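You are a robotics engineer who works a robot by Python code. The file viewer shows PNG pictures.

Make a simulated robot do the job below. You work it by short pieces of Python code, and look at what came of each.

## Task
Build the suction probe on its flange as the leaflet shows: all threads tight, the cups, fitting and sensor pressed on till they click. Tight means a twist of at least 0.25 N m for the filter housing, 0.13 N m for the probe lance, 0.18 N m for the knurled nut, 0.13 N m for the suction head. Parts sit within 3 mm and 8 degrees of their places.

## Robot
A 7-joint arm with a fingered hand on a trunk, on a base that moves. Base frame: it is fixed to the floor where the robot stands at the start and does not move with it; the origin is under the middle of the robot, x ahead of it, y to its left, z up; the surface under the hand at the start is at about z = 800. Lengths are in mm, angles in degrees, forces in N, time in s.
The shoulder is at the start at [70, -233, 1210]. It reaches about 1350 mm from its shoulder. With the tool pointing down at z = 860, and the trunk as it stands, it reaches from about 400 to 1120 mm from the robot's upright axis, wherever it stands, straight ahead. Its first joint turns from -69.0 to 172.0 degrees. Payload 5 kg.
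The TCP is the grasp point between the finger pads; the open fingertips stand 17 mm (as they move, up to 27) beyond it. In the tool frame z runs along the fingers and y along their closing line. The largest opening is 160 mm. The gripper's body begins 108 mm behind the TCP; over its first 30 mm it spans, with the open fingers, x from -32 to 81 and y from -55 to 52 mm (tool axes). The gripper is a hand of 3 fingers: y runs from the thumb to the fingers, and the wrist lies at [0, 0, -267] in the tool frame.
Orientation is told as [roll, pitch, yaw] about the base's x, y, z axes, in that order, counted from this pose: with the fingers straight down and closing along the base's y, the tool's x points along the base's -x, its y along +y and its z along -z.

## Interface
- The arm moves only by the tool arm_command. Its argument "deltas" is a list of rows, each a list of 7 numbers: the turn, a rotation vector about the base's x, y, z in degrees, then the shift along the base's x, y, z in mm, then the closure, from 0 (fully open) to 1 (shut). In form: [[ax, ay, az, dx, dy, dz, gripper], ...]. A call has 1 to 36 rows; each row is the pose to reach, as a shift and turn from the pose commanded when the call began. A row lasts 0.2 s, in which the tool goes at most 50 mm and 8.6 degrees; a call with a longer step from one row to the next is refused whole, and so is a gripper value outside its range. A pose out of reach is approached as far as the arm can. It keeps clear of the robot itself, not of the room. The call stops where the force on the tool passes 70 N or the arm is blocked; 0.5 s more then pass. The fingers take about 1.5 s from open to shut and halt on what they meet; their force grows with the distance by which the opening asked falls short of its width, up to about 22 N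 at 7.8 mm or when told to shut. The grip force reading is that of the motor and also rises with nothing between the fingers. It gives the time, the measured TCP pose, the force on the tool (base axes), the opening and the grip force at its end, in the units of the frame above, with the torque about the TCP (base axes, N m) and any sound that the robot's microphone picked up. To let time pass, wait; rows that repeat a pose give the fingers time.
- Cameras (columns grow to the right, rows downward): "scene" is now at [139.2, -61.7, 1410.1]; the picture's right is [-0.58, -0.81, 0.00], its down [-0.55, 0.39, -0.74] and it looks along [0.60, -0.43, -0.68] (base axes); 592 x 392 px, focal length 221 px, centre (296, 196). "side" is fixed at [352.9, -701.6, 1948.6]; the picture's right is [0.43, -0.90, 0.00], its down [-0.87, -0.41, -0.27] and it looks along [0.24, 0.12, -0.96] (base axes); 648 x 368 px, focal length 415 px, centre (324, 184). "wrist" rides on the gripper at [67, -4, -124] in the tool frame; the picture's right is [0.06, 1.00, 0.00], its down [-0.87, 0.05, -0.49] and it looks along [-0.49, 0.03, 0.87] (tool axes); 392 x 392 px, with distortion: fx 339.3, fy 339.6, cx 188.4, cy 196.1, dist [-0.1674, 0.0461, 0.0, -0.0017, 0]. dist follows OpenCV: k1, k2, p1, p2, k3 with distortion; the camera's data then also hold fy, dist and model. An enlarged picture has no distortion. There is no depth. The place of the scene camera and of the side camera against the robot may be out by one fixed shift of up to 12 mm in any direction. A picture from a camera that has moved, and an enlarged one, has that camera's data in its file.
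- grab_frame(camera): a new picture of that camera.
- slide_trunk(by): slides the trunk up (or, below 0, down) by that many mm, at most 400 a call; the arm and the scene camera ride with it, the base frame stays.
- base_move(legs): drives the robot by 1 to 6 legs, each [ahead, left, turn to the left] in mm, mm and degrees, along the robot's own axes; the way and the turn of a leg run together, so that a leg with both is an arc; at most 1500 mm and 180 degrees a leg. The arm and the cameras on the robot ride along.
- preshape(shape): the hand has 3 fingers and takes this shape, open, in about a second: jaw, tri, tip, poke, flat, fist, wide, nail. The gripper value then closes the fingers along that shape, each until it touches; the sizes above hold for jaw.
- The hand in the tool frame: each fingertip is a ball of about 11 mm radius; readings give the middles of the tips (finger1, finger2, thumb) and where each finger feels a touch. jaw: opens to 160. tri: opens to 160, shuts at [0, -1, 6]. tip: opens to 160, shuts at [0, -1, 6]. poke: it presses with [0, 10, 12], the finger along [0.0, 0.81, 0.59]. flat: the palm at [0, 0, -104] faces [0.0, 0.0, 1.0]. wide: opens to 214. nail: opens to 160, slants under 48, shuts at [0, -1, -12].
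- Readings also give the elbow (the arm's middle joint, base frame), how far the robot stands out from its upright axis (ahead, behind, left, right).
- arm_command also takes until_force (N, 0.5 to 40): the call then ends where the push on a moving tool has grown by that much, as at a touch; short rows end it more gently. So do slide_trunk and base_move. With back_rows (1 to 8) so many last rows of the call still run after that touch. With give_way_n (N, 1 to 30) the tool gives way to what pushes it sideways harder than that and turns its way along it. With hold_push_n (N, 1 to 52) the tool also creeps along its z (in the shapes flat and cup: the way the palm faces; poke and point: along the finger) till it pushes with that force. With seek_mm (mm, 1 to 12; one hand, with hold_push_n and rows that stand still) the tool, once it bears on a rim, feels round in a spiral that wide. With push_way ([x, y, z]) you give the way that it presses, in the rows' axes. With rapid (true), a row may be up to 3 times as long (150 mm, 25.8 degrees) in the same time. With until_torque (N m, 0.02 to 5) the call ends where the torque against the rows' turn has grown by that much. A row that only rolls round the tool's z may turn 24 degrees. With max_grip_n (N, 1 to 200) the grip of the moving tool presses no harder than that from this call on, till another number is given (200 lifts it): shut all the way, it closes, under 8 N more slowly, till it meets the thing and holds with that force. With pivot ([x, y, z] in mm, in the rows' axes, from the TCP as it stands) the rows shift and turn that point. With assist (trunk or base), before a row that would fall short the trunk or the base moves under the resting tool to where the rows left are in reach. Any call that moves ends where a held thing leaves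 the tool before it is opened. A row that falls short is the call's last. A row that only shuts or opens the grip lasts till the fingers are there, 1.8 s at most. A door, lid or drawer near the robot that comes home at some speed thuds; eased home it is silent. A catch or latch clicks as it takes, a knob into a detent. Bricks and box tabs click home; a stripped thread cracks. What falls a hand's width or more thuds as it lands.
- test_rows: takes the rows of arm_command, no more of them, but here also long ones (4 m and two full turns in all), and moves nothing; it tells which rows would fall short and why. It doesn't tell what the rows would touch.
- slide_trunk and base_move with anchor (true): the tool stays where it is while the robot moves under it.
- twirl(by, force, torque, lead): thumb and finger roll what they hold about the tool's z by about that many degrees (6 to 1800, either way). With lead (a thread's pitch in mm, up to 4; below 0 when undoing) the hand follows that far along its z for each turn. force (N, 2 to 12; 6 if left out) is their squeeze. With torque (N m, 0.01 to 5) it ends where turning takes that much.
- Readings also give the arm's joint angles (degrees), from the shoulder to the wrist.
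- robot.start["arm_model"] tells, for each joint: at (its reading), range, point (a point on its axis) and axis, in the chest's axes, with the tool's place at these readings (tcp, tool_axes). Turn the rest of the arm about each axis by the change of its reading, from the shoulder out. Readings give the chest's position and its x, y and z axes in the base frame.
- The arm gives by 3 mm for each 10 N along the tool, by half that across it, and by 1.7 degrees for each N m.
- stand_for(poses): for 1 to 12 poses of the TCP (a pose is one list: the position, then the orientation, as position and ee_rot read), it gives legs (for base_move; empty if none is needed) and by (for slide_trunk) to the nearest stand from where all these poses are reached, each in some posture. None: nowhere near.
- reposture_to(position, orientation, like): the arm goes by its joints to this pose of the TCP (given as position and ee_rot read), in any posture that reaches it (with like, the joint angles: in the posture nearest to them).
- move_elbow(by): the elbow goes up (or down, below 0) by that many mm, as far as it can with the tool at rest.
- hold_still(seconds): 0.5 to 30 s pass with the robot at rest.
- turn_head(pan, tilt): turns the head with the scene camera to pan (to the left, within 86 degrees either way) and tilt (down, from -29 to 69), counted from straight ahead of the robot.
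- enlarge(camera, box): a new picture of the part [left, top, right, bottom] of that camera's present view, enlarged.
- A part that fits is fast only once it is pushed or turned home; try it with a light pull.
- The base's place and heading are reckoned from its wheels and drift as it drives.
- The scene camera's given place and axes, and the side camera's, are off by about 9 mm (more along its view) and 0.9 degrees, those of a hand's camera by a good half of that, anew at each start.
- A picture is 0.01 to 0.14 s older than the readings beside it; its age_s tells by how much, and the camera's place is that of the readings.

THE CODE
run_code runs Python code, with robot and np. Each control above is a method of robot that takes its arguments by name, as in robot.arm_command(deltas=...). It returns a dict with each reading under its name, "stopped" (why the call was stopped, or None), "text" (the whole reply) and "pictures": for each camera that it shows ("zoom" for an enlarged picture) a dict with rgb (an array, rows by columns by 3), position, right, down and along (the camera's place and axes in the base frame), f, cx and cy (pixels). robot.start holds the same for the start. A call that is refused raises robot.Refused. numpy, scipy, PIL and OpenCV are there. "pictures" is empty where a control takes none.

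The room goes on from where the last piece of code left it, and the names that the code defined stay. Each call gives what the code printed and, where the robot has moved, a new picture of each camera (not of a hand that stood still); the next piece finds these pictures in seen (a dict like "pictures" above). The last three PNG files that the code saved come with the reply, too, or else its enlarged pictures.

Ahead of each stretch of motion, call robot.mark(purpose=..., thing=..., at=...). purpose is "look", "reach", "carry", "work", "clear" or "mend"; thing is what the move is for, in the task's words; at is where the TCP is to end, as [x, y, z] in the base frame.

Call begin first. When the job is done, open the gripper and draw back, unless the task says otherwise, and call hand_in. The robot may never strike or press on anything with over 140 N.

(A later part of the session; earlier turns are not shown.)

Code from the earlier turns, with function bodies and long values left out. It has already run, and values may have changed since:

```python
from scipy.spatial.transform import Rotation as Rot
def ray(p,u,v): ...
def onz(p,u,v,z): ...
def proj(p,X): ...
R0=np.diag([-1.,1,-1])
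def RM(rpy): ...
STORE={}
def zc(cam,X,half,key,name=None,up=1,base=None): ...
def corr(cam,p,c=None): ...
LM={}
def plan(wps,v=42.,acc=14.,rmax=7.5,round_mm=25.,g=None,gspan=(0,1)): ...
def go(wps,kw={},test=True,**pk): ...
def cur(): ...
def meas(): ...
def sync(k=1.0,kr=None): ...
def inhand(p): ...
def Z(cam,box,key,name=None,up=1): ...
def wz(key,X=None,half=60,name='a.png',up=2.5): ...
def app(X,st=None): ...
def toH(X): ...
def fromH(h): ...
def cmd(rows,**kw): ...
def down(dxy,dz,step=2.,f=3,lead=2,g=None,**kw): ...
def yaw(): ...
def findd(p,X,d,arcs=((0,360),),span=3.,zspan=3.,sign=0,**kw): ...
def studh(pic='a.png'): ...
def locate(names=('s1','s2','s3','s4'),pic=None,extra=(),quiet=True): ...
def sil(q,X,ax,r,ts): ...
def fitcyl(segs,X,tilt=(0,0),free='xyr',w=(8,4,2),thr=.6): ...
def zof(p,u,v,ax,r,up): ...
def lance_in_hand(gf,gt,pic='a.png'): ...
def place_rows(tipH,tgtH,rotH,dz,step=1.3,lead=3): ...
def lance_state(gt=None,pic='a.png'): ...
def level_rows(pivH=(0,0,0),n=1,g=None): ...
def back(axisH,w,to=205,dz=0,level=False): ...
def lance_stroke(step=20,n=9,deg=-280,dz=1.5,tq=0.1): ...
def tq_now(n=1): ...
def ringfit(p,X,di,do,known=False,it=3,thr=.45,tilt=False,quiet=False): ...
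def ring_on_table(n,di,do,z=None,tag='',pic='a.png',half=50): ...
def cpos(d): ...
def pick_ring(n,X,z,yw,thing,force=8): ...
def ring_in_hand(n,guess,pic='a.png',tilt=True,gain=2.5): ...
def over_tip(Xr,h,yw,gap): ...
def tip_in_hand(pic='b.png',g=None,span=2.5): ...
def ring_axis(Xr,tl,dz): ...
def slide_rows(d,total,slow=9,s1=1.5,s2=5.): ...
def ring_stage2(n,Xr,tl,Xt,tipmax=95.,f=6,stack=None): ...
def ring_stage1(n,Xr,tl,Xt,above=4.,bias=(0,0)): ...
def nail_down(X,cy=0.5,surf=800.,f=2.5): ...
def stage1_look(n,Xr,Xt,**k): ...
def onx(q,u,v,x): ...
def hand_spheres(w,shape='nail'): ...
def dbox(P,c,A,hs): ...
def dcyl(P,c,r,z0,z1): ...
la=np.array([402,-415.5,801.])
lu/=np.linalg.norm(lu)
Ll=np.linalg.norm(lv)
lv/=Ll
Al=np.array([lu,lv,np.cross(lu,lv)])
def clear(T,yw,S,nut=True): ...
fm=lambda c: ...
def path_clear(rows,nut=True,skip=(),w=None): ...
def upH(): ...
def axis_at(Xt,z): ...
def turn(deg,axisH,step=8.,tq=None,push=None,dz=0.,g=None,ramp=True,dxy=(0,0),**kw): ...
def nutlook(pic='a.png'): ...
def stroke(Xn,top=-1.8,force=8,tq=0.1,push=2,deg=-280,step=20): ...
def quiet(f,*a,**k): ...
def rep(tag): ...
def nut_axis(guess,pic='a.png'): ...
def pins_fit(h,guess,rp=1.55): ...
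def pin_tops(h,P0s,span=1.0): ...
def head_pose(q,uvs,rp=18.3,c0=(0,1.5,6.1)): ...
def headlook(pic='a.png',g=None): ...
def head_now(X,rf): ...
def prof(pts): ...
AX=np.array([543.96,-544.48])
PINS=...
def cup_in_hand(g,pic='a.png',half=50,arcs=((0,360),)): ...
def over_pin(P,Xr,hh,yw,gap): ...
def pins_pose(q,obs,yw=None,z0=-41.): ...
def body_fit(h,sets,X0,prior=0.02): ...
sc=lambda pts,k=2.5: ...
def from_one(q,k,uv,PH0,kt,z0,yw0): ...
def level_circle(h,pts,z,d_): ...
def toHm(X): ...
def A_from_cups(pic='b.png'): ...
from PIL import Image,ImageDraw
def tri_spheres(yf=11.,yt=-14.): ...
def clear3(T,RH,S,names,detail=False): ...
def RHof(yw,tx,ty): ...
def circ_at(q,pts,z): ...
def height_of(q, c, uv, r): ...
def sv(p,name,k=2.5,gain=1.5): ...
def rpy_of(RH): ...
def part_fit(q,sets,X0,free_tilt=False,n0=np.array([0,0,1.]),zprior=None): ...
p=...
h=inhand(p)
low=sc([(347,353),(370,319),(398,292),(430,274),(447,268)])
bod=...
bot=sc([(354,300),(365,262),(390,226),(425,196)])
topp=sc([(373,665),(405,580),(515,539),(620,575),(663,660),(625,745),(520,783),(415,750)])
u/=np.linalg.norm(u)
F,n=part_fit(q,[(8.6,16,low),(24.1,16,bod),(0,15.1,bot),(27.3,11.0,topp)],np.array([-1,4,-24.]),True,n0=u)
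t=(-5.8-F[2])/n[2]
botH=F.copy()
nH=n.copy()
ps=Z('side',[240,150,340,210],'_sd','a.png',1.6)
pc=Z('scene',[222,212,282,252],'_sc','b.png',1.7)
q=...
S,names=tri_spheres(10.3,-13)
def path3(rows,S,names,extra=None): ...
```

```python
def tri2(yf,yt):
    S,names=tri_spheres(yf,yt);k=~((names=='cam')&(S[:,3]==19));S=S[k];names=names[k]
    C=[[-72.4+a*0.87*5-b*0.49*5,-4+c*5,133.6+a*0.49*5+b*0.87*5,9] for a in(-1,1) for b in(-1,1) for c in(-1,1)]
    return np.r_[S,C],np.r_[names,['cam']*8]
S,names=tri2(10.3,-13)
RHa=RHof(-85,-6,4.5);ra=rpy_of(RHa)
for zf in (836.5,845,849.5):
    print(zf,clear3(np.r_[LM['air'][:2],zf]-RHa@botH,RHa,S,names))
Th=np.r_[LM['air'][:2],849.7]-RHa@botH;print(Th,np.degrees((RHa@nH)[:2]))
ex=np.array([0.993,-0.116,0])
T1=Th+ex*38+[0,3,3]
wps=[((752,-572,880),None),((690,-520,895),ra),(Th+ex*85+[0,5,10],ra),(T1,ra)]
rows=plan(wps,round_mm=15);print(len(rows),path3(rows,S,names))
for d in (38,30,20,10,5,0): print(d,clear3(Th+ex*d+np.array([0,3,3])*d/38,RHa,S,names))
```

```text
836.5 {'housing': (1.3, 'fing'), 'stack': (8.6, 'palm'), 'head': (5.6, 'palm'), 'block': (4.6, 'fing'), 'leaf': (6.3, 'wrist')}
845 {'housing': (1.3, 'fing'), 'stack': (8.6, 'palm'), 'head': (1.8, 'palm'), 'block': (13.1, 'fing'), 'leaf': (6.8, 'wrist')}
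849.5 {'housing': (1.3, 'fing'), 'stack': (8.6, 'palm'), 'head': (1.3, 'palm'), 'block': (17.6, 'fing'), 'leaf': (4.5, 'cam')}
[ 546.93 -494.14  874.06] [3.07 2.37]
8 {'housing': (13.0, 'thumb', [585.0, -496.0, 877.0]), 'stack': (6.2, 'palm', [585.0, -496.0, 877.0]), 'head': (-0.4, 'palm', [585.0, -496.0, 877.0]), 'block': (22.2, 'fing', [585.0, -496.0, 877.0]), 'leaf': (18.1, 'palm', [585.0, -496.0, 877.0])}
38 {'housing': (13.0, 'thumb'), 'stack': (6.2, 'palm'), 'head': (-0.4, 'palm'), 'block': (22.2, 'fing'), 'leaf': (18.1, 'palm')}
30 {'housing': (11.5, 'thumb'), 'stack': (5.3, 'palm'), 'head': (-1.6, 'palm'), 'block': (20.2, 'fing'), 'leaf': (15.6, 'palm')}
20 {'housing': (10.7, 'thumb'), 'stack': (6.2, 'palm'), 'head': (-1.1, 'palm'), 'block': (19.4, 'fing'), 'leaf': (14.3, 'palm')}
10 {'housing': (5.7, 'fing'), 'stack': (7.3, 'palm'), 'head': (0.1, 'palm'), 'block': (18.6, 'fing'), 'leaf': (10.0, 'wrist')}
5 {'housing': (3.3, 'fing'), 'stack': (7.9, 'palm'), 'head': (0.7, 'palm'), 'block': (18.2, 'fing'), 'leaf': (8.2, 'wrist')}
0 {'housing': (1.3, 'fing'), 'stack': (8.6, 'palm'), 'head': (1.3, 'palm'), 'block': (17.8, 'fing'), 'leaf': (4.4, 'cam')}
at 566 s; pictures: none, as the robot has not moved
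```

```python
def overlay(cam,key,name,half,k=2.0,gain=2.0):
    pm,Rm_=meas();A_=Rm_@R0
    p=zc(cam,pm+A_@np.array([-10,0,140.]),half,key,None);q=corr(cam,p)
    im=Image.fromarray(np.clip(p['rgb']*gain,0,255).astype('uint8'));im=im.resize((int(im.size[0]*k),int(im.size[1]*k)),Image.LANCZOS);d=ImageDraw.Draw(im)
    for z in (104,120,135,150,165,180,200):
        P=[pm+A_@np.array([x,0,z]) for x in (-35,-30,0,30,35)]
        for u,v in proj(q,np.array(P))*k: d.ellipse((u-2,v-2,u+2,v+2),fill=(0,255,0))
        d.text((u+15,v),str(z),fill=(255,0,0))
    u,v=proj(q,pm+A_@np.array([-67,-4,124]))[0]*k;d.ellipse((u-3,v-3,u+3,v+3),fill=(255,0,0))
    im.save(name)
overlay('scene','_o1','a.png',22)
overlay('side','_o2','b.png',32,1.7)
```

```text
at 566 s; pictures: a.png, b.png
```

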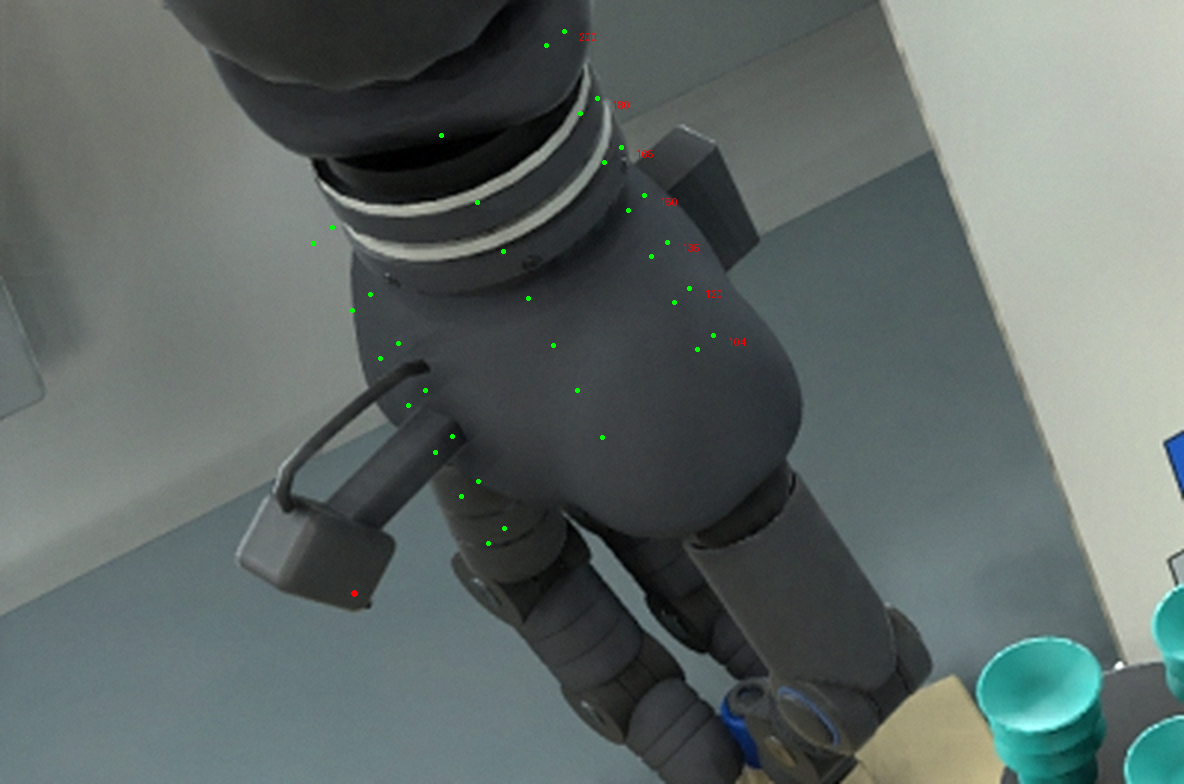

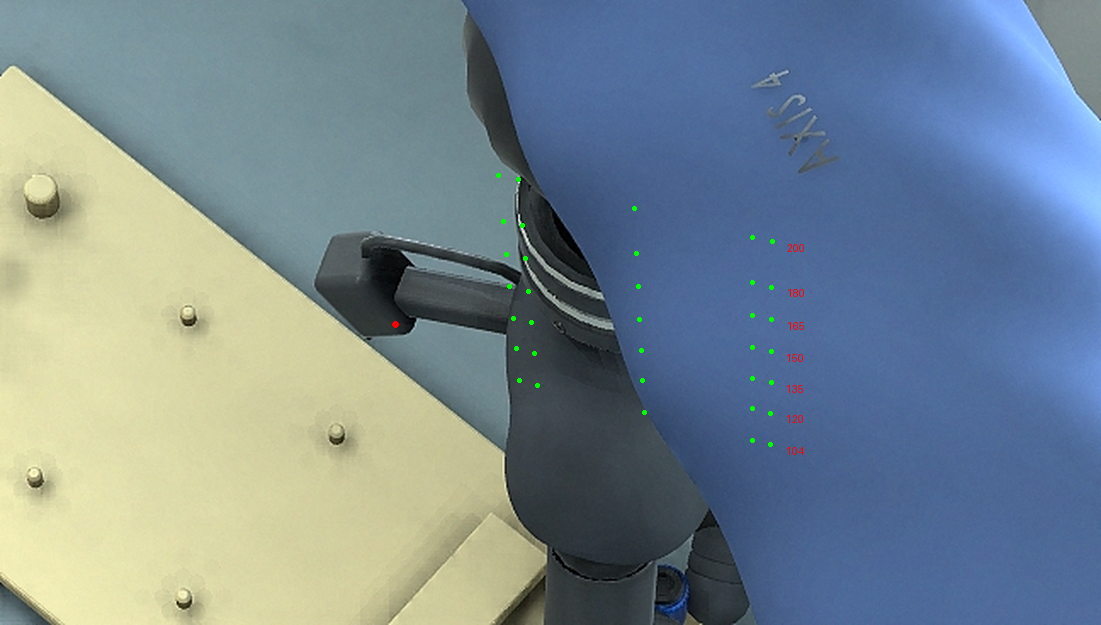

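```python
def camH(cam,p,state):
    q=corr(cam,p);P=np.array(state['position']);A_=RM(state['ee_rot'])@R0
    o=dict(q);o['position']=A_.T@(q['position']-P)
    for k in('right','down','along'): o[k]=A_.T@q[k]
    return o
qa=camH('scene',STORE['_l3'],STORE['_l3']['_state']);qb_=camH('scene',STORE['_o1'],STORE['_o1']['_state'])
print(qa['position'],qb_['position'])
def crop(p,box,name,k,gain=2.6):
    im=Image.fromarray(np.clip(p['rgb']*gain,0,255).astype('uint8')).crop(box);im.resize((im.size[0]*k,im.size[1]*k),Image.LANCZOS).save(name)
crop(STORE['_l3'],(180,160,380,310),'a.png',5)
# ring silhouettes: centre of the white rings for a local offset
for q_,nm in ((qa,'a'),(qb_,'b')):
    for z in (170,180,190):
        uv=proj(q_,np.array([[31*np.cos(a),31*np.sin(a),z] for a in np.linspace(0,6.28,90)]))*2
        print(nm,z,uv[uv[:,0].argmin()],uv[uv[:,0].argmax()],uv[uv[:,1].argmax()])
def ony(q,u,v,y):
    o,D=ray(q,u,v);return o+D*(y-o[1])/D[1]
for y in (-20,-10,0,10,20):
    print(y,'b',[np.round(ony(qb_,(u-0)/2,v/2,y)) for u,v in((683,126),(714,141),(759,240),(728,270))],'a',[np.round(ony(qa,(u-8)/2,v/2,y)) for u,v in((403,466),(428,454),(412,515))])
```

```text
[-322.57  367.99  463.57] [-272.31 -623.2   724.49]
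a 170 [413.33 463.47] [578.09 447.7 ] [477.43 500.17]
a 180 [408.1 443.7] [574.88 425.05] [472.8  476.99]
a 190 [402.74 420.35] [571.59 401.86] [468.06 453.23]
b 170 [351.84 277.89] [637.32 202.59] [439.11 342.86]
b 180 [333.14 245.45] [621.11 169.63] [420.74 310.26]
b 190 [314.11 212.46] [604.62 129.21] [402.06 277.09]
-20 b [array([ 40., -20., 176.]), array([ 45., -20., 167.]), array([ 45., -20., 136.]), array([ 35., -20., 136.])] a [array([ 74., -20., 134.]), array([ 58., -20., 144.]), array([ 75., -20., 108.])]
-10 b [array([ 45., -10., 167.]), array([ 51., -10., 158.]), array([ 50., -10., 126.]), array([ 40., -10., 126.])] a [array([ 64., -10., 142.]), array([ 48., -10., 152.]), array([ 65., -10., 117.])]
0 b [array([ 51.,   0., 158.]), array([ 56.,   0., 148.]), array([ 56.,   0., 116.]), array([ 45.,   0., 116.])] a [array([ 53.,   0., 151.]), array([ 39.,   0., 160.]), array([ 55.,   0., 126.])]
10 b [array([ 56.,  10., 149.]), array([ 61.,  10., 139.]), array([ 61.,  10., 107.]), array([ 51.,  10., 106.])] a [array([ 43.,  10., 159.]), array([ 29.,  10., 168.]), array([ 45.,  10., 136.])]
20 b [array([ 61.,  20., 140.]), array([ 67.,  20., 130.]), array([66., 20., 97.]), array([56., 20., 97.])] a [array([ 33.,  20., 168.]), array([ 19.,  20., 177.]), array([ 34.,  20., 145.])]
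at 566 s; pictures: a.png
```

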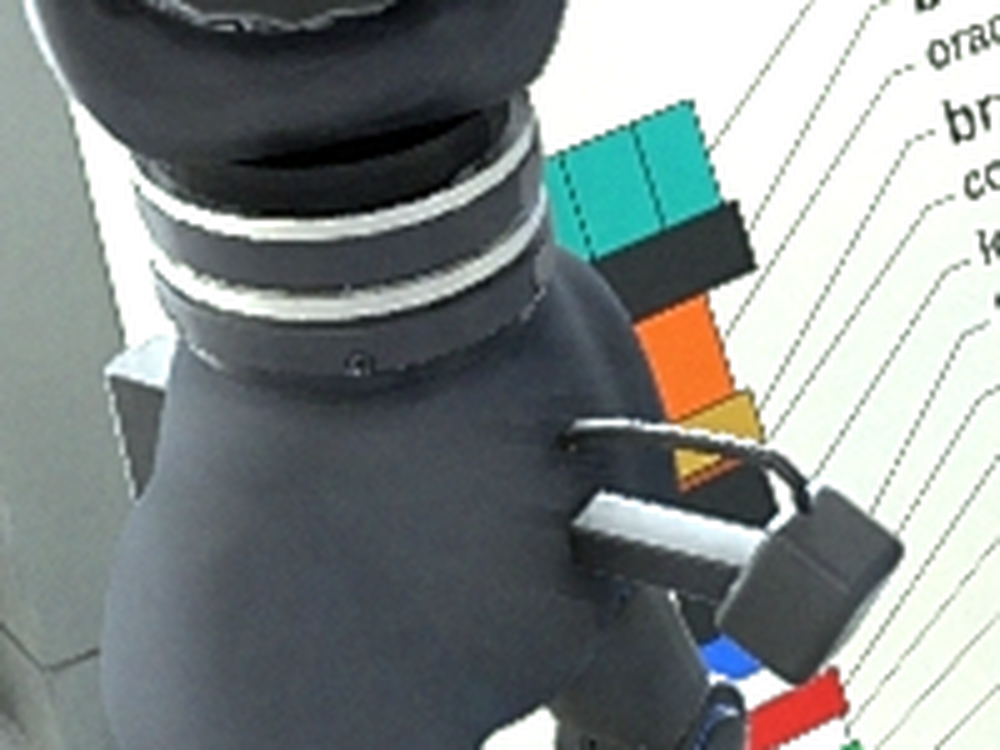

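```python
def tri3(yf,yt):
    S,names=tri2(yf,yt);k=names!='palm';S=list(S[k]);names=list(names[k])
    # rounded palm: half widths in x and y at each height
    for z,hx,y0,y1 in ((112,32,-55,52),(124,33,-55,52),(136,33,-52,49),(148,33,-45,42),(158,33,-38,36)):
        for a in np.linspace(0,2*np.pi,28,endpoint=False):
            c,s=np.cos(a),np.sin(a);e=2/3.2
            S.append([np.sign(c)*abs(c)**e*(hx-9),(y0+y1)/2+np.sign(s)*abs(s)**e*((y1-y0)/2-9),z,9]);names.append('palm')
    for z in (127,135,143,151,155):
        for y in (-8,-1):
            for x in (40,48): S.append([x,y,z,3]);names.append('box')
    return np.array(S),np.array(names)
def clear4(T,RH,S,names):
    P=np.array(T)+S[:,:3]@RH.T;r=S[:,3];ax=np.r_[AX,0]
    pr=np.min([dcyl(P,ax,18,873,940),dcyl(P,ax,16,940,985),dcyl(P,ax,18.7,980,998),dcyl(P,ax,15.5,998,1030),dcyl(P,ax,29.3,1029,1070)],0)-r
    lf=dbox(P,la+lu*208+lv*Ll/2,Al,np.array([210,Ll/2+2,3]))-r
    b=names=='box'
    return dict(hous=(dcyl(P,ax,26,836,873)-r).min(),probe=pr[~b].min(),box=pr[b].min(),leaf=lf.min())
S,names=tri3(10.3,-13)
res=[]
for yw in range(-95,-50,5):
  for tx in np.arange(-12,-2,1.):
    for ty in np.arange(-2,15,1.):
      RH=RHof(yw,tx,ty);cs=[clear4(np.r_[LM['air'][:2],zf]-RH@botH,RH,S,names) for zf in (836.5,847.5)]
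      c={k:min(x[k] for x in cs) for k in cs[0]};res.append((yw,tx,ty,np.degrees(np.arccos((RH@nH)[2])),c['hous'],c['probe'],c['box'],c['leaf']))
res=np.array(res)
for lim in (3,4,5,6,7,8,10,12):
    k=(res[:,3]<=lim)&(res[:,4]>0.5);m=res[k];i=np.argmax(m[:,5:].min(1));j=np.argmax(m[:,[5,7]].min(1));print(lim,m[i].round(1),'| without box',m[j].round(1))
```

```text
3 [-80.   -5.    4.    3.    2.1   1.8  -4.7  -2. ] | without box [-85.   -6.    3.    2.7   1.1   4.7  -5.3   2. ]
4 [-80.   -4.    5.    3.8   2.   -0.8  -4.2   0.4] | without box [-85.   -6.    4.    3.5   1.3   5.1  -5.2   4.3]
5 [-80.   -3.    6.    4.8   1.9  -3.1  -3.2   2.8] | without box [-85.   -6.    5.    4.3   1.4   5.6  -5.1   6.5]
6 [-75.   -5.    7.    5.9   3.9   3.1  -1.7  -1.3] | without box [-85.   -6.    6.    5.2   1.5   6.1  -5.1   7.3]
7 [-75.   -5.    8.    6.9   4.1   3.9   1.2   0.9] | without box [-90.   -7.    7.    6.5   0.9   9.2  -5.2   7.5]
8 [-75.   -5.    9.    7.8   4.3   4.7   4.1   3.2] | without box [-90.   -7.    8.    7.4   1.    9.6  -3.3   9.4]
10 [-75.   -6.   11.   10.    5.    9.6  10.7   7.7] | without box [-90.   -8.   10.    9.7   1.5  10.6   2.8  10.8]
12 [-80.   -6.   13.   11.9   3.9  11.7  13.3  15.8] | without box [-85.   -8.   12.   11.5   3.   12.1  10.3  12. ]
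at 566 s; pictures: none, as the robot has not moved
```

```python
q=corr('scene',STORE['_sc'])
for nm,uv,r_ in (('head top',(745,385),29),('head bottom',(750,433),29),('nut top',(742,476),18.7),('nut bottom',(745,509),18.7),('blue top',(762,618),18),('blue bottom',(765,652),18)):
    print(nm,round(height_of(q,np.r_[AX,0],((uv[0]-15.6)/1.7,(uv[1]+0.9)/1.7),r_),1))
for yw,tx,ty in ((-85,-6,5),(-80,-6,5),(-80,-6,6),(-80,-6,7),(-78,-6,8),(-78,-6,9),(-78,-6,10),(-78,-5.5,9)):
    RH=RHof(yw,tx,ty);print(yw,tx,ty,'lean',np.degrees((RH@nH)[:2]).round(1))
    for zf in (836.5,840,842.5,848): print('    ',zf,{k:round(float(v),1) for k,v in clear4(np.r_[LM['air'][:2],zf]-RH@botH,RH,S,names).items()})
```

```text
head top 1042.3
head bottom 1027.6
nut top 1000.6
nut bottom 989.7
blue top 950.7
blue bottom 938.3
-85 -6 5 lean [3.6 2.4]
     836.5 {'hous': 1.4, 'probe': 7.8, 'box': -2.8, 'leaf': 6.5}
     840 {'hous': 1.4, 'probe': 6.4, 'box': -2.8, 'leaf': 6.7}
     842.5 {'hous': 1.4, 'probe': 5.8, 'box': -2.6, 'leaf': 6.8}
     848 {'hous': 1.4, 'probe': 5.4, 'box': -5.6, 'leaf': 6.5}
-80 -6 5 lean [3.3 2.7]
     836.5 {'hous': 2.6, 'probe': 7.4, 'box': -0.9, 'leaf': 5.0}
     840 {'hous': 2.6, 'probe': 6.1, 'box': -0.9, 'leaf': 4.1}
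     842.5 {'hous': 2.6, 'probe': 5.6, 'box': -0.8, 'leaf': 2.9}
     848 {'hous': 2.6, 'probe': 5.0, 'box': -5.6, 'leaf': 0.1}
-80 -6 6 lean [4.3 2.9]
     836.5 {'hous': 2.7, 'probe': 8.0, 'box': 1.1, 'leaf': 5.2}
     840 {'hous': 2.7, 'probe': 6.8, 'box': 1.1, 'leaf': 5.4}
     842.5 {'hous': 2.7, 'probe': 6.3, 'box': -0.1, 'leaf': 5.2}
     848 {'hous': 2.7, 'probe': 5.3, 'box': -5.4, 'leaf': 2.5}
-80 -6 7 lean [5.3 3.1]
     836.5 {'hous': 2.9, 'probe': 8.8, 'box': 3.3, 'leaf': 5.9}
     840 {'hous': 2.9, 'probe': 7.6, 'box': 2.6, 'leaf': 6.0}
     842.5 {'hous': 2.9, 'probe': 7.2, 'box': 0.1, 'leaf': 6.1}
     848 {'hous': 2.9, 'probe': 5.7, 'box': -2.9, 'leaf': 4.9}
-78 -6 8 lean [6.2 3.4]
     836.5 {'hous': 3.6, 'probe': 10.0, 'box': 6.7, 'leaf': 5.8}
     840 {'hous': 3.6, 'probe': 8.9, 'box': 4.0, 'leaf': 5.9}
     842.5 {'hous': 3.6, 'probe': 8.5, 'box': 2.1, 'leaf': 5.9}
     848 {'hous': 3.6, 'probe': 6.4, 'box': 0.6, 'leaf': 4.7}
-78 -6 9 lean [7.1 3.6]
     836.5 {'hous': 3.8, 'probe': 11.2, 'box': 8.6, 'leaf': 7.1}
     840 {'hous': 3.8, 'probe': 10.2, 'box': 6.0, 'leaf': 7.0}
     842.5 {'hous': 3.8, 'probe': 9.7, 'box': 4.5, 'leaf': 7.1}
     848 {'hous': 3.8, 'probe': 7.4, 'box': 3.2, 'leaf': 7.0}
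-78 -6 10 lean [8.1 3.8]
     836.5 {'hous': 4.0, 'probe': 12.0, 'box': 10.6, 'leaf': 8.7}
     840 {'hous': 4.0, 'probe': 11.5, 'box': 8.4, 'leaf': 8.6}
     842.5 {'hous': 4.0, 'probe': 10.5, 'box': 7.2, 'leaf': 8.6}
     848 {'hous': 4.0, 'probe': 8.2, 'box': 5.9, 'leaf': 8.4}
-78 -5.5 9 lean [7.2 3.2]
     836.5 {'hous': 3.6, 'probe': 9.8, 'box': 8.4, 'leaf': 8.9}
     840 {'hous': 3.6, 'probe': 8.7, 'box': 5.6, 'leaf': 8.9}
     842.5 {'hous': 3.6, 'probe': 8.4, 'box': 4.0, 'leaf': 8.9}
     848 {'hous': 3.6, 'probe': 6.0, 'box': 2.6, 'leaf': 7.0}
at 566 s; pictures: none, as the robot has not moved
```

```python
RHa=RHof(-78.3,-5.5,9);ra=rpy_of(RHa)
Th=np.r_[LM['air'][:2],849.0]-RHa@botH;print(Th)
T1=Th+ex*35+[0,4,2]
sync(0.7,0)
wps=[((752,-572,876),None),((690,-518,892),ra),(Th+ex*85+[0,10,8],ra),(T1,ra)]
rows=plan(wps,round_mm=15,v=36,acc=11)
def path4(rows):
    p0,R=cur();prev=np.zeros(6);worst={}
    for r_ in rows:
        for t in (.25,.5,.75,1):
            q=prev*(1-t)+np.array(r_[:6])*t;RH=Rot.from_rotvec(np.radians(q[:3])).as_matrix()@R@R0
            for k,v in clear4(p0+q[3:],RH,S,names).items():
                if k not in worst or v<worst[k][0]: worst[k]=(round(float(v),1),np.round(p0+q[3:]).tolist())
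        prev=np.array(r_[:6])
    return worst
w=path4(rows);print(w)
for d in (35,25,15,8,0): print(d,{k:round(float(v),1) for k,v in clear4(Th+ex*d+np.array([0,4,2])*d/35,RHa,S,names).items()})
assert min(v[0] for v in w.values())>8
r=go(wps,round_mm=15,v=36,acc=11)
got=locate(('s1','s2','s3','s4'),'b.png',quiet=False)
p=wz('_a',LM['air']+[10,0,0],75,'a.png')
print('pin',app(LM['air']),toH(app(LM['air'])))
```

```text
[ 548.73 -494.28  873.5 ]
{'hous': (11.7, [583.0, -494.0, 876.0]), 'probe': (7.7, [604.0, -494.0, 878.0]), 'box': (32.5, [583.0, -494.0, 876.0]), 'leaf': (33.0, [583.0, -494.0, 876.0])}
35 {'hous': 11.7, 'probe': 10.5, 'box': 32.5, 'leaf': 33.0}
25 {'hous': 9.7, 'probe': 11.6, 'box': 23.5, 'leaf': 25.2}
15 {'hous': 9.1, 'probe': 8.7, 'box': 14.7, 'leaf': 17.9}
8 {'hous': 7.5, 'probe': 6.7, 'box': 8.6, 'leaf': 13.4}
0 {'hous': 3.6, 'probe': 5.7, 'box': 2.1, 'leaf': 7.0}
Traceback (most recent call last):
  File "code238", line 18, in <module>
    assert min(v[0] for v in w.values())>8
           ^^^^^^^^^^^^^^^^^^^^^^^^^^^^^^^
AssertionError
at 566 s; pictures: none, as the robot has not moved
```

```python
T1=Th+ex*35+[0,7,2]
wps=[((752,-572,876),None),((690,-514,892),ra),(Th+ex*85+[0,15,8],ra),(T1,ra)]
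rows=plan(wps,round_mm=15,v=36,acc=11);w=path4(rows);print(w)
assert min(v[0] for v in w.values())>8
r=go(wps,round_mm=15,v=36,acc=11)
got=locate(('s1','s2','s3','s4'),'b.png',quiet=False)
p=wz('_a',LM['air']+[10,0,0],75,'a.png')
print('pin',app(LM['air']),toH(app(LM['air'])))
```

```text
{'hous': (14.1, [583.0, -491.0, 876.0]), 'probe': (11.4, [599.0, -491.0, 877.0]), 'box': (33.4, [583.0, -491.0, 876.0]), 'leaf': (31.4, [583.0, -491.0, 876.0])}
time: 567.7 | position: [585.3, -492.4, 875.8] | ee_rot: [-8.7, -5.4, -77.7] | wrist_force: [0.8, -0.4, 0.0] | ft_torque: [0.0, -0.01, 0.01] | grip_width: 2.6 | grasp_force: 7.8 | fingertips: [[14.3, 9.9, 6.6], [-15.1, 10.4, 6.6], [0.1, -12.9, 3.3]] | touch: [[8.9, 6.8, 6.8], [-7.4, 8.6, 5.1], [-0.2, -3.3, 4.1]] | joint angles: [96.0, 32.3, -122.6, 115.1, -70.4, -3.2, 148.4] | elbow: [489.1, -786.6, 1446.7] | joints allow a turn about the tool's z of: [20.0, -320.0]
   meas-cmd [ 1.82 -1.06  0.3 ] [ 0.14 -0.3   0.2 ] stopped: None
s1 [-2.05  1.1   0.  ] 1.98 True
s2 [-1.66  1.43  0.  ] 1.99 True
s3 [-2.82  2.02  0.  ] 2.0 True
s4 [ 7.15 -0.46  0.  ] 8.49 False
station [ 1.37  1.57 -0.18 -0.07  0.12 -0.15] ['s1', 's2', 's3'] res 1.1982525687529346
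pin [ 547.58 -494.36  843.91] [ -7.59 -30.43 -36.24]
at 568 s; pictures: scene, wrist, side, b.png, a.png
```

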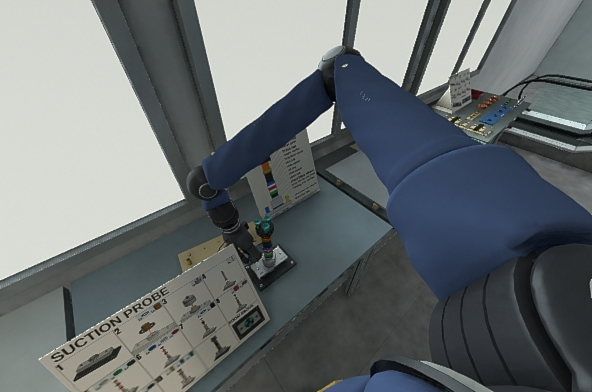

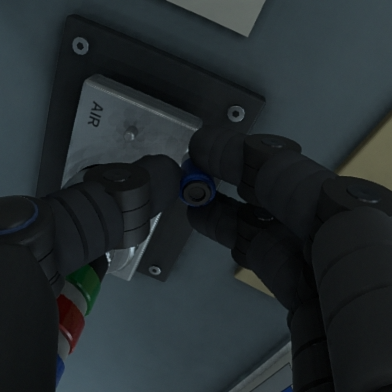

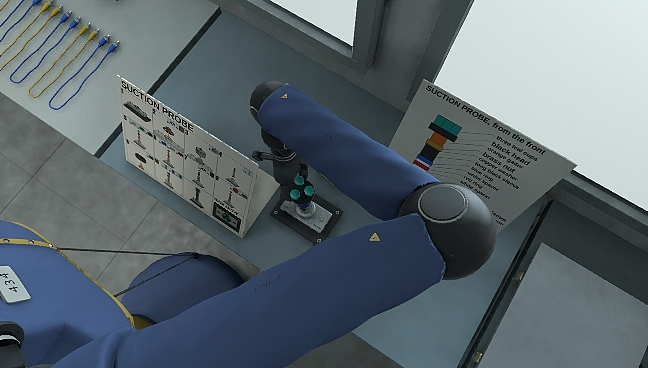

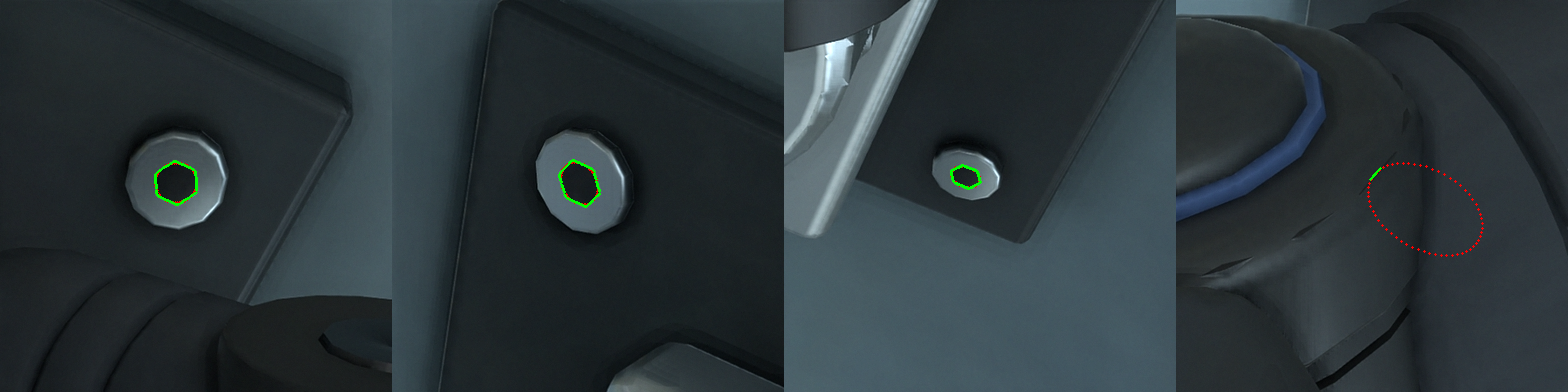

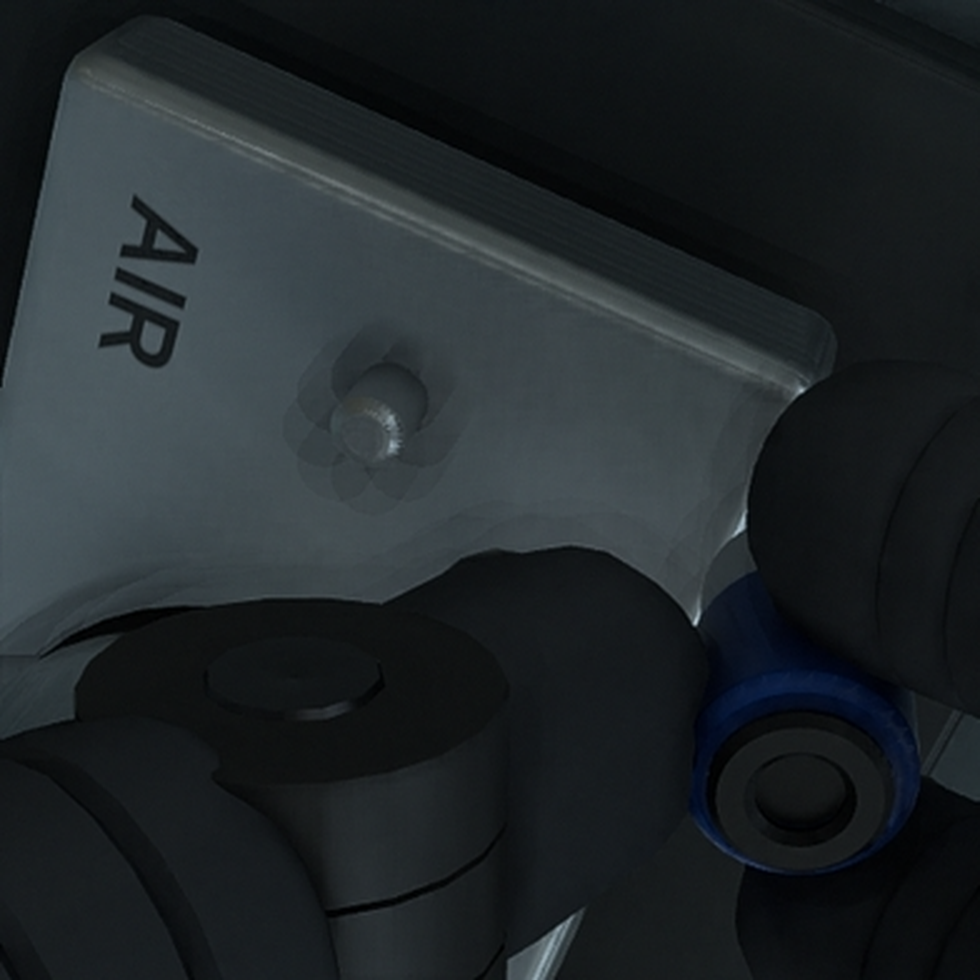

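```python
q=corr('wrist',p);Pa=app(LM['air']);print(proj(q,Pa)*2.5,onz(q,361/2.5,437/2.5,Pa[2])-Pa, level_circle(p,sc([(357,378),(375,365),(398,363),(418,376),(428,400)]),Pa[2]-8.2,6.2)[0]-Pa)
p=wz('blue5',fromH(np.array([0,3,-10.])),45,None);sv(p,'a.png',2.5,2.2)
```

```text
[[357.98 440.29]] [0.19 0.36 0.  ] [ 0.19  0.16 -8.2 ]
at 568 s; pictures: a.png
```

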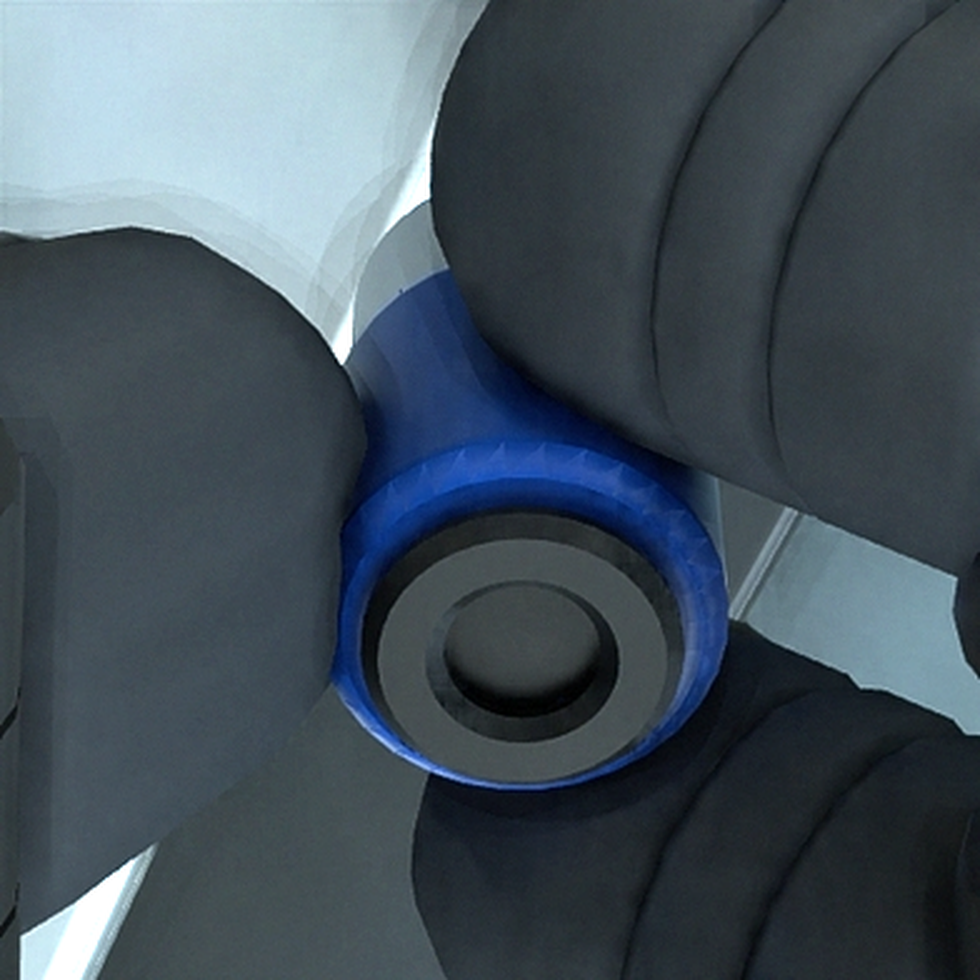

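```python
botH=np.array([-1.1,4.65,-24.1]);dP=np.array([0.19,0.26,0])
def foot_off(name='air',dP=dP):
    return app(LM[name])+dP-fromH(botH)
d=foot_off()+[0,0,4.3];print(d)
p0,_=cur()
r=go([(p0+[d[0]*0.6,d[1]*0.35,d[2]*0.4],None),(p0+d,None)],v=5,acc=2.5,round_mm=5,kw=dict(until_force=3.5))
got=locate(('s1','s2','s3'),None,quiet=False)
print('offset',foot_off())
p=wz('_a',fromH(botH),60,None);sv(p,'a.png',2.5,1.8)
zc('side',np.array([555,-480,1040.]),28,'_sd','b.png',1.6);
```

```text
[-36.77  -1.72  -2.77]
time: 570.0 | position: [547.0, -493.5, 873.0] | ee_rot: [-8.8, -5.4, -77.7] | wrist_force: [-0.3, -0.9, 0.0] | ft_torque: [0.02, -0.02, 0.02] | grip_width: 2.6 | grasp_force: 8.1 | fingertips: [[14.3, 9.9, 6.6], [-15.1, 10.4, 6.6], [0.1, -12.9, 3.3]] | touch: [[7.7, 6.7, 7.1], [-7.5, 7.7, 4.7], [0.9, -3.3, 3.8]] | joint angles: [96.0, 33.6, -123.7, 119.6, -70.1, -5.3, 151.2] | elbow: [481.8, -797.7, 1443.7] | joints allow a turn about the tool's z of: [20.0, -320.0]
   meas-cmd [ 0.29 -0.45  0.27] [ 0.12 -0.21  0.19] stopped: None
s1 [-2.    0.79  0.  ] 1.98 True
s2 [-1.22  1.17  0.  ] 1.98 True
s3 [-2.57  2.06  0.  ] 1.97 True
station [ 1.    1.52 -0.77 -0.06  0.1  -0.15] ['s1', 's2', 's3'] res 0.9076280368962557
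offset [ 0.43 -0.45 -4.81]
at 570 s; pictures: scene, wrist, side, a.png, b.png
```

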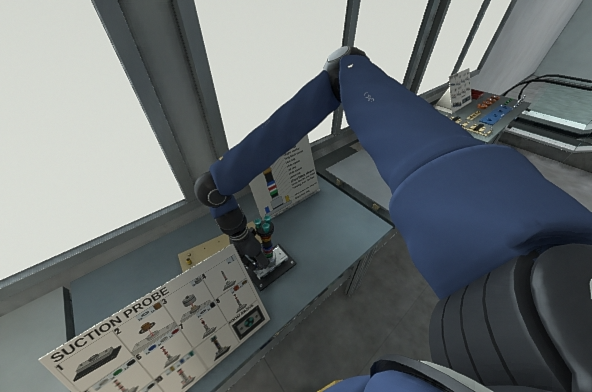

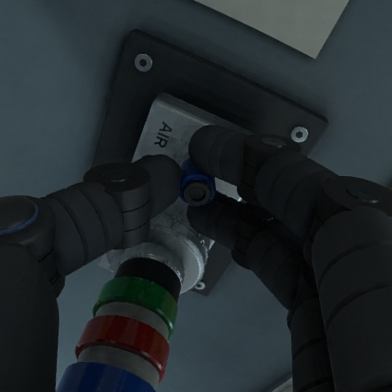

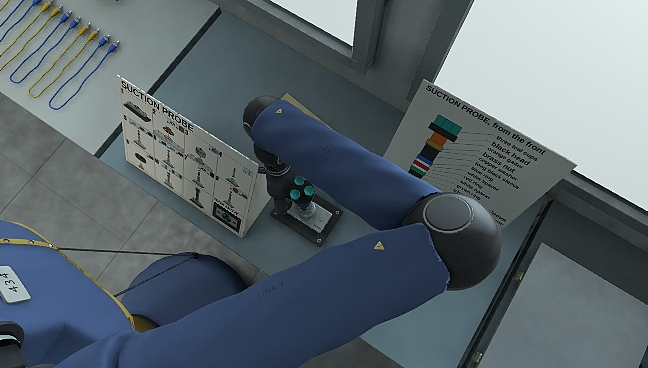

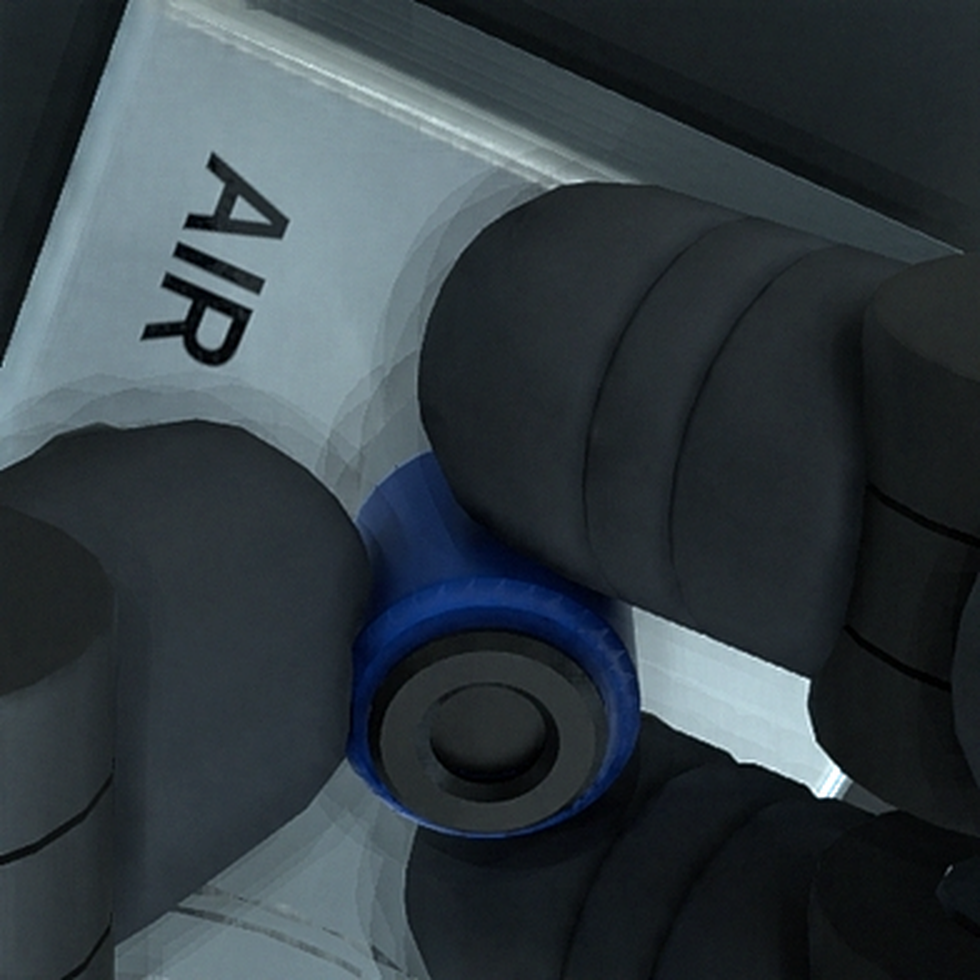

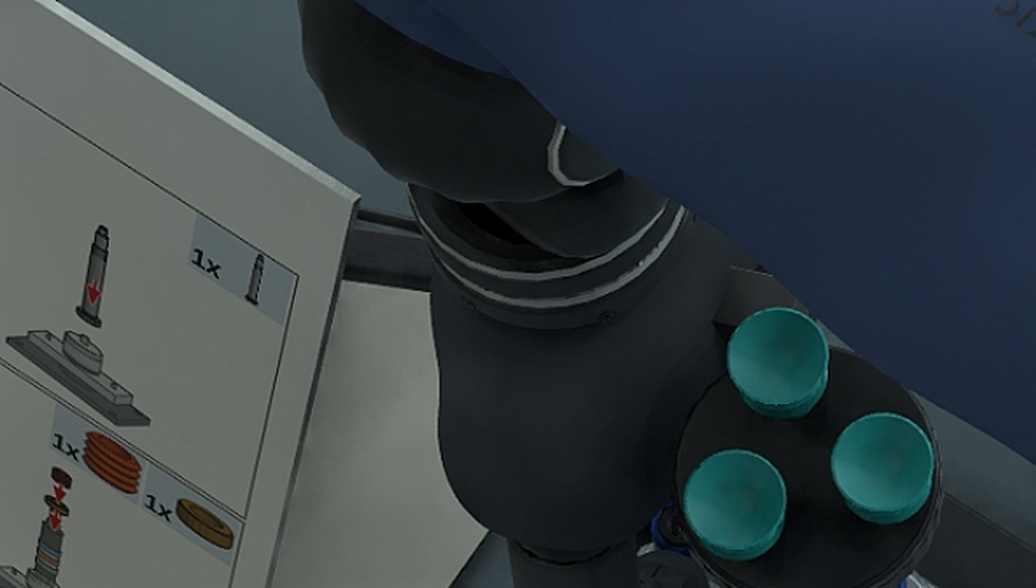

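```python
robot.mark(purpose='work',thing='blue fitting',at=[547.5,-494,860])
r=down((0.5,-0.45),9,step=1,f=3)
got=locate(('s1','s2','s3'),None)
print('offset',foot_off())
p=wz('blue6',fromH(np.array([0,3,-10.])),45,None);sv(p,'a.png',2.5,2.2)
```

```text
time: 572.1 | position: [546.7, -493.9, 864.4] | ee_rot: [-8.8, -5.4, -77.7] | wrist_force: [0.0, -0.4, -0.3] | ft_torque: [0.01, -0.03, 0.03] | grip_width: 2.5 | grasp_force: 8.4 | fingertips: [[14.3, 9.9, 6.6], [-15.1, 10.4, 6.6], [0.1, -12.9, 3.3]] | touch: [[8.1, 6.6, 7.4], [-7.4, 8.0, 5.3], [0.9, -1.9, 4.3]] | joint angles: [95.1, 33.5, -123.8, 119.0, -69.7, -6.0, 150.8] | elbow: [484.5, -797.5, 1432.7] | joints allow a turn about the tool's z of: [20.0, -320.0]
   meas-cmd [-0.51 -0.4   0.67] [ 0.12 -0.21  0.19] stopped: None
station [ 0.33  1.04  0.46 -0.02  0.01 -0.  ] ['s2'] res 0.0985059825643475
offset [0.94 0.5  5.35]
at 572 s; pictures: scene, wrist, side, a.png
```

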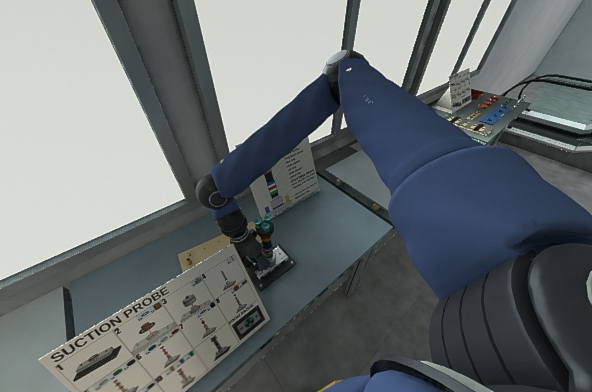

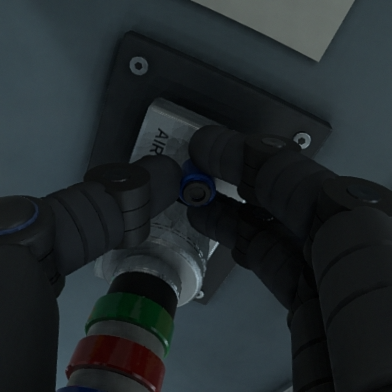

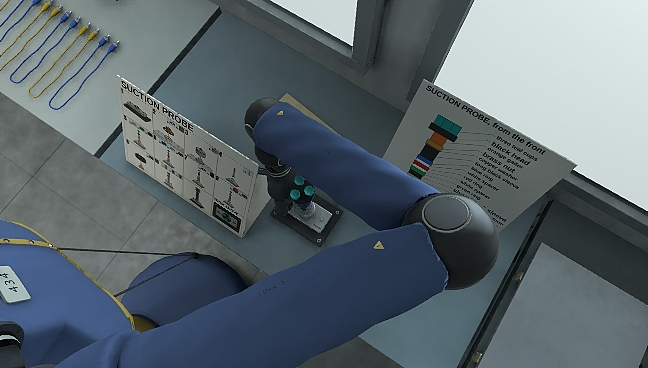

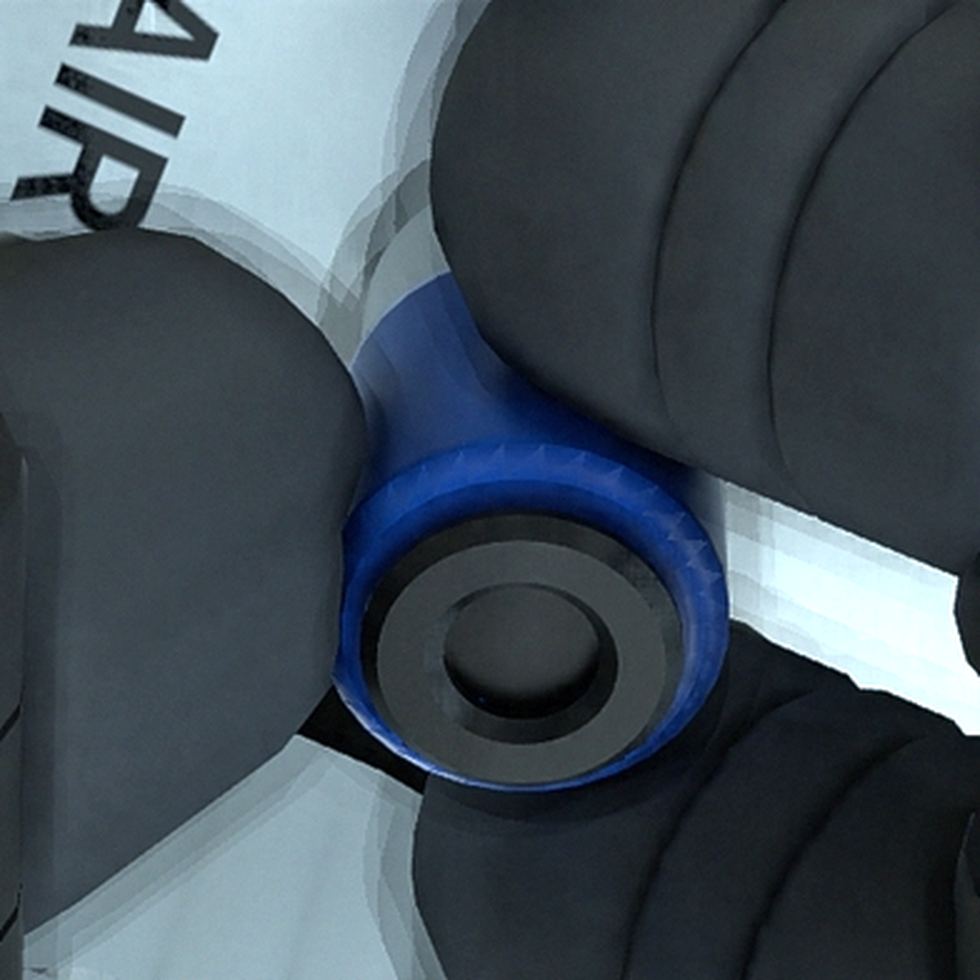

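```python
p0,R=cur();RHn=RHof(-78.3,-5.2,6.5);rv=np.degrees(Rot.from_matrix(RHn@(R@R0).T).as_rotvec());print(rv)
piv=R@R0@(botH+nH*2.0)
rows=[]
for i in range(10):
    k=min(1,(i+1)/4);Rk=Rot.from_rotvec(np.radians(rv*k)).as_matrix()
    rows.append(np.r_[rv*k,piv-Rk@piv+np.array([0.4,0.2,0])*k+[0,0,-0.95*(i+1)],1.0])
print(path4(rows[:5]))
r=cmd(rows,until_force=13,max_grip_n=10)
p=wz('blue7',fromH(np.array([0,3,-10.])),45,None);sv(p,'a.png',2.5,2.2)
```

```text
[ 0.8  -2.38  0.1 ]
{'hous': (3.6, [547.0, -494.0, 859.0]), 'probe': (7.6, [547.0, -494.0, 860.0]), 'box': (1.8, [547.0, -494.0, 860.0]), 'leaf': (6.6, [547.0, -494.0, 860.0])}
time: 574.5 | position: [546.2, -494.6, 862.1] | ee_rot: [-6.2, -5.2, -77.5] | wrist_force: [-1.0, 0.2, 0.8] | ft_torque: [0.06, -0.08, 0.0] | grip_width: 2.6 | grasp_force: 9.9 | fingertips: [[14.8, 10.6, 6.6], [-14.3, 9.3, 6.5], [0.1, -12.9, 3.3]] | touch: [[7.7, 5.7, 6.8], [-7.4, 8.1, 5.5], [-0.6, -3.7, 2.9]] | joint angles: [94.7, 34.7, -123.7, 120.5, -68.7, -9.1, 150.7] | elbow: [475.9, -803.1, 1429.3] | joints allow a turn about the tool's z of: [20.0, -320.0] | heard: snap | stopped in row 10: the force on the tool changed by as much as was asked; the commanded pose now lies on the row's line, as far along as the tool got
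   meas-cmd [-0.47 -0.98  7.93] [ 0.06 -0.31  0.53] stopped: stopped in row 10: the force on the tool changed by as much as was asked; the commanded pose now lies on the row's line, as far along as the tool got
at 575 s; pictures: scene, wrist, side, a.png
```

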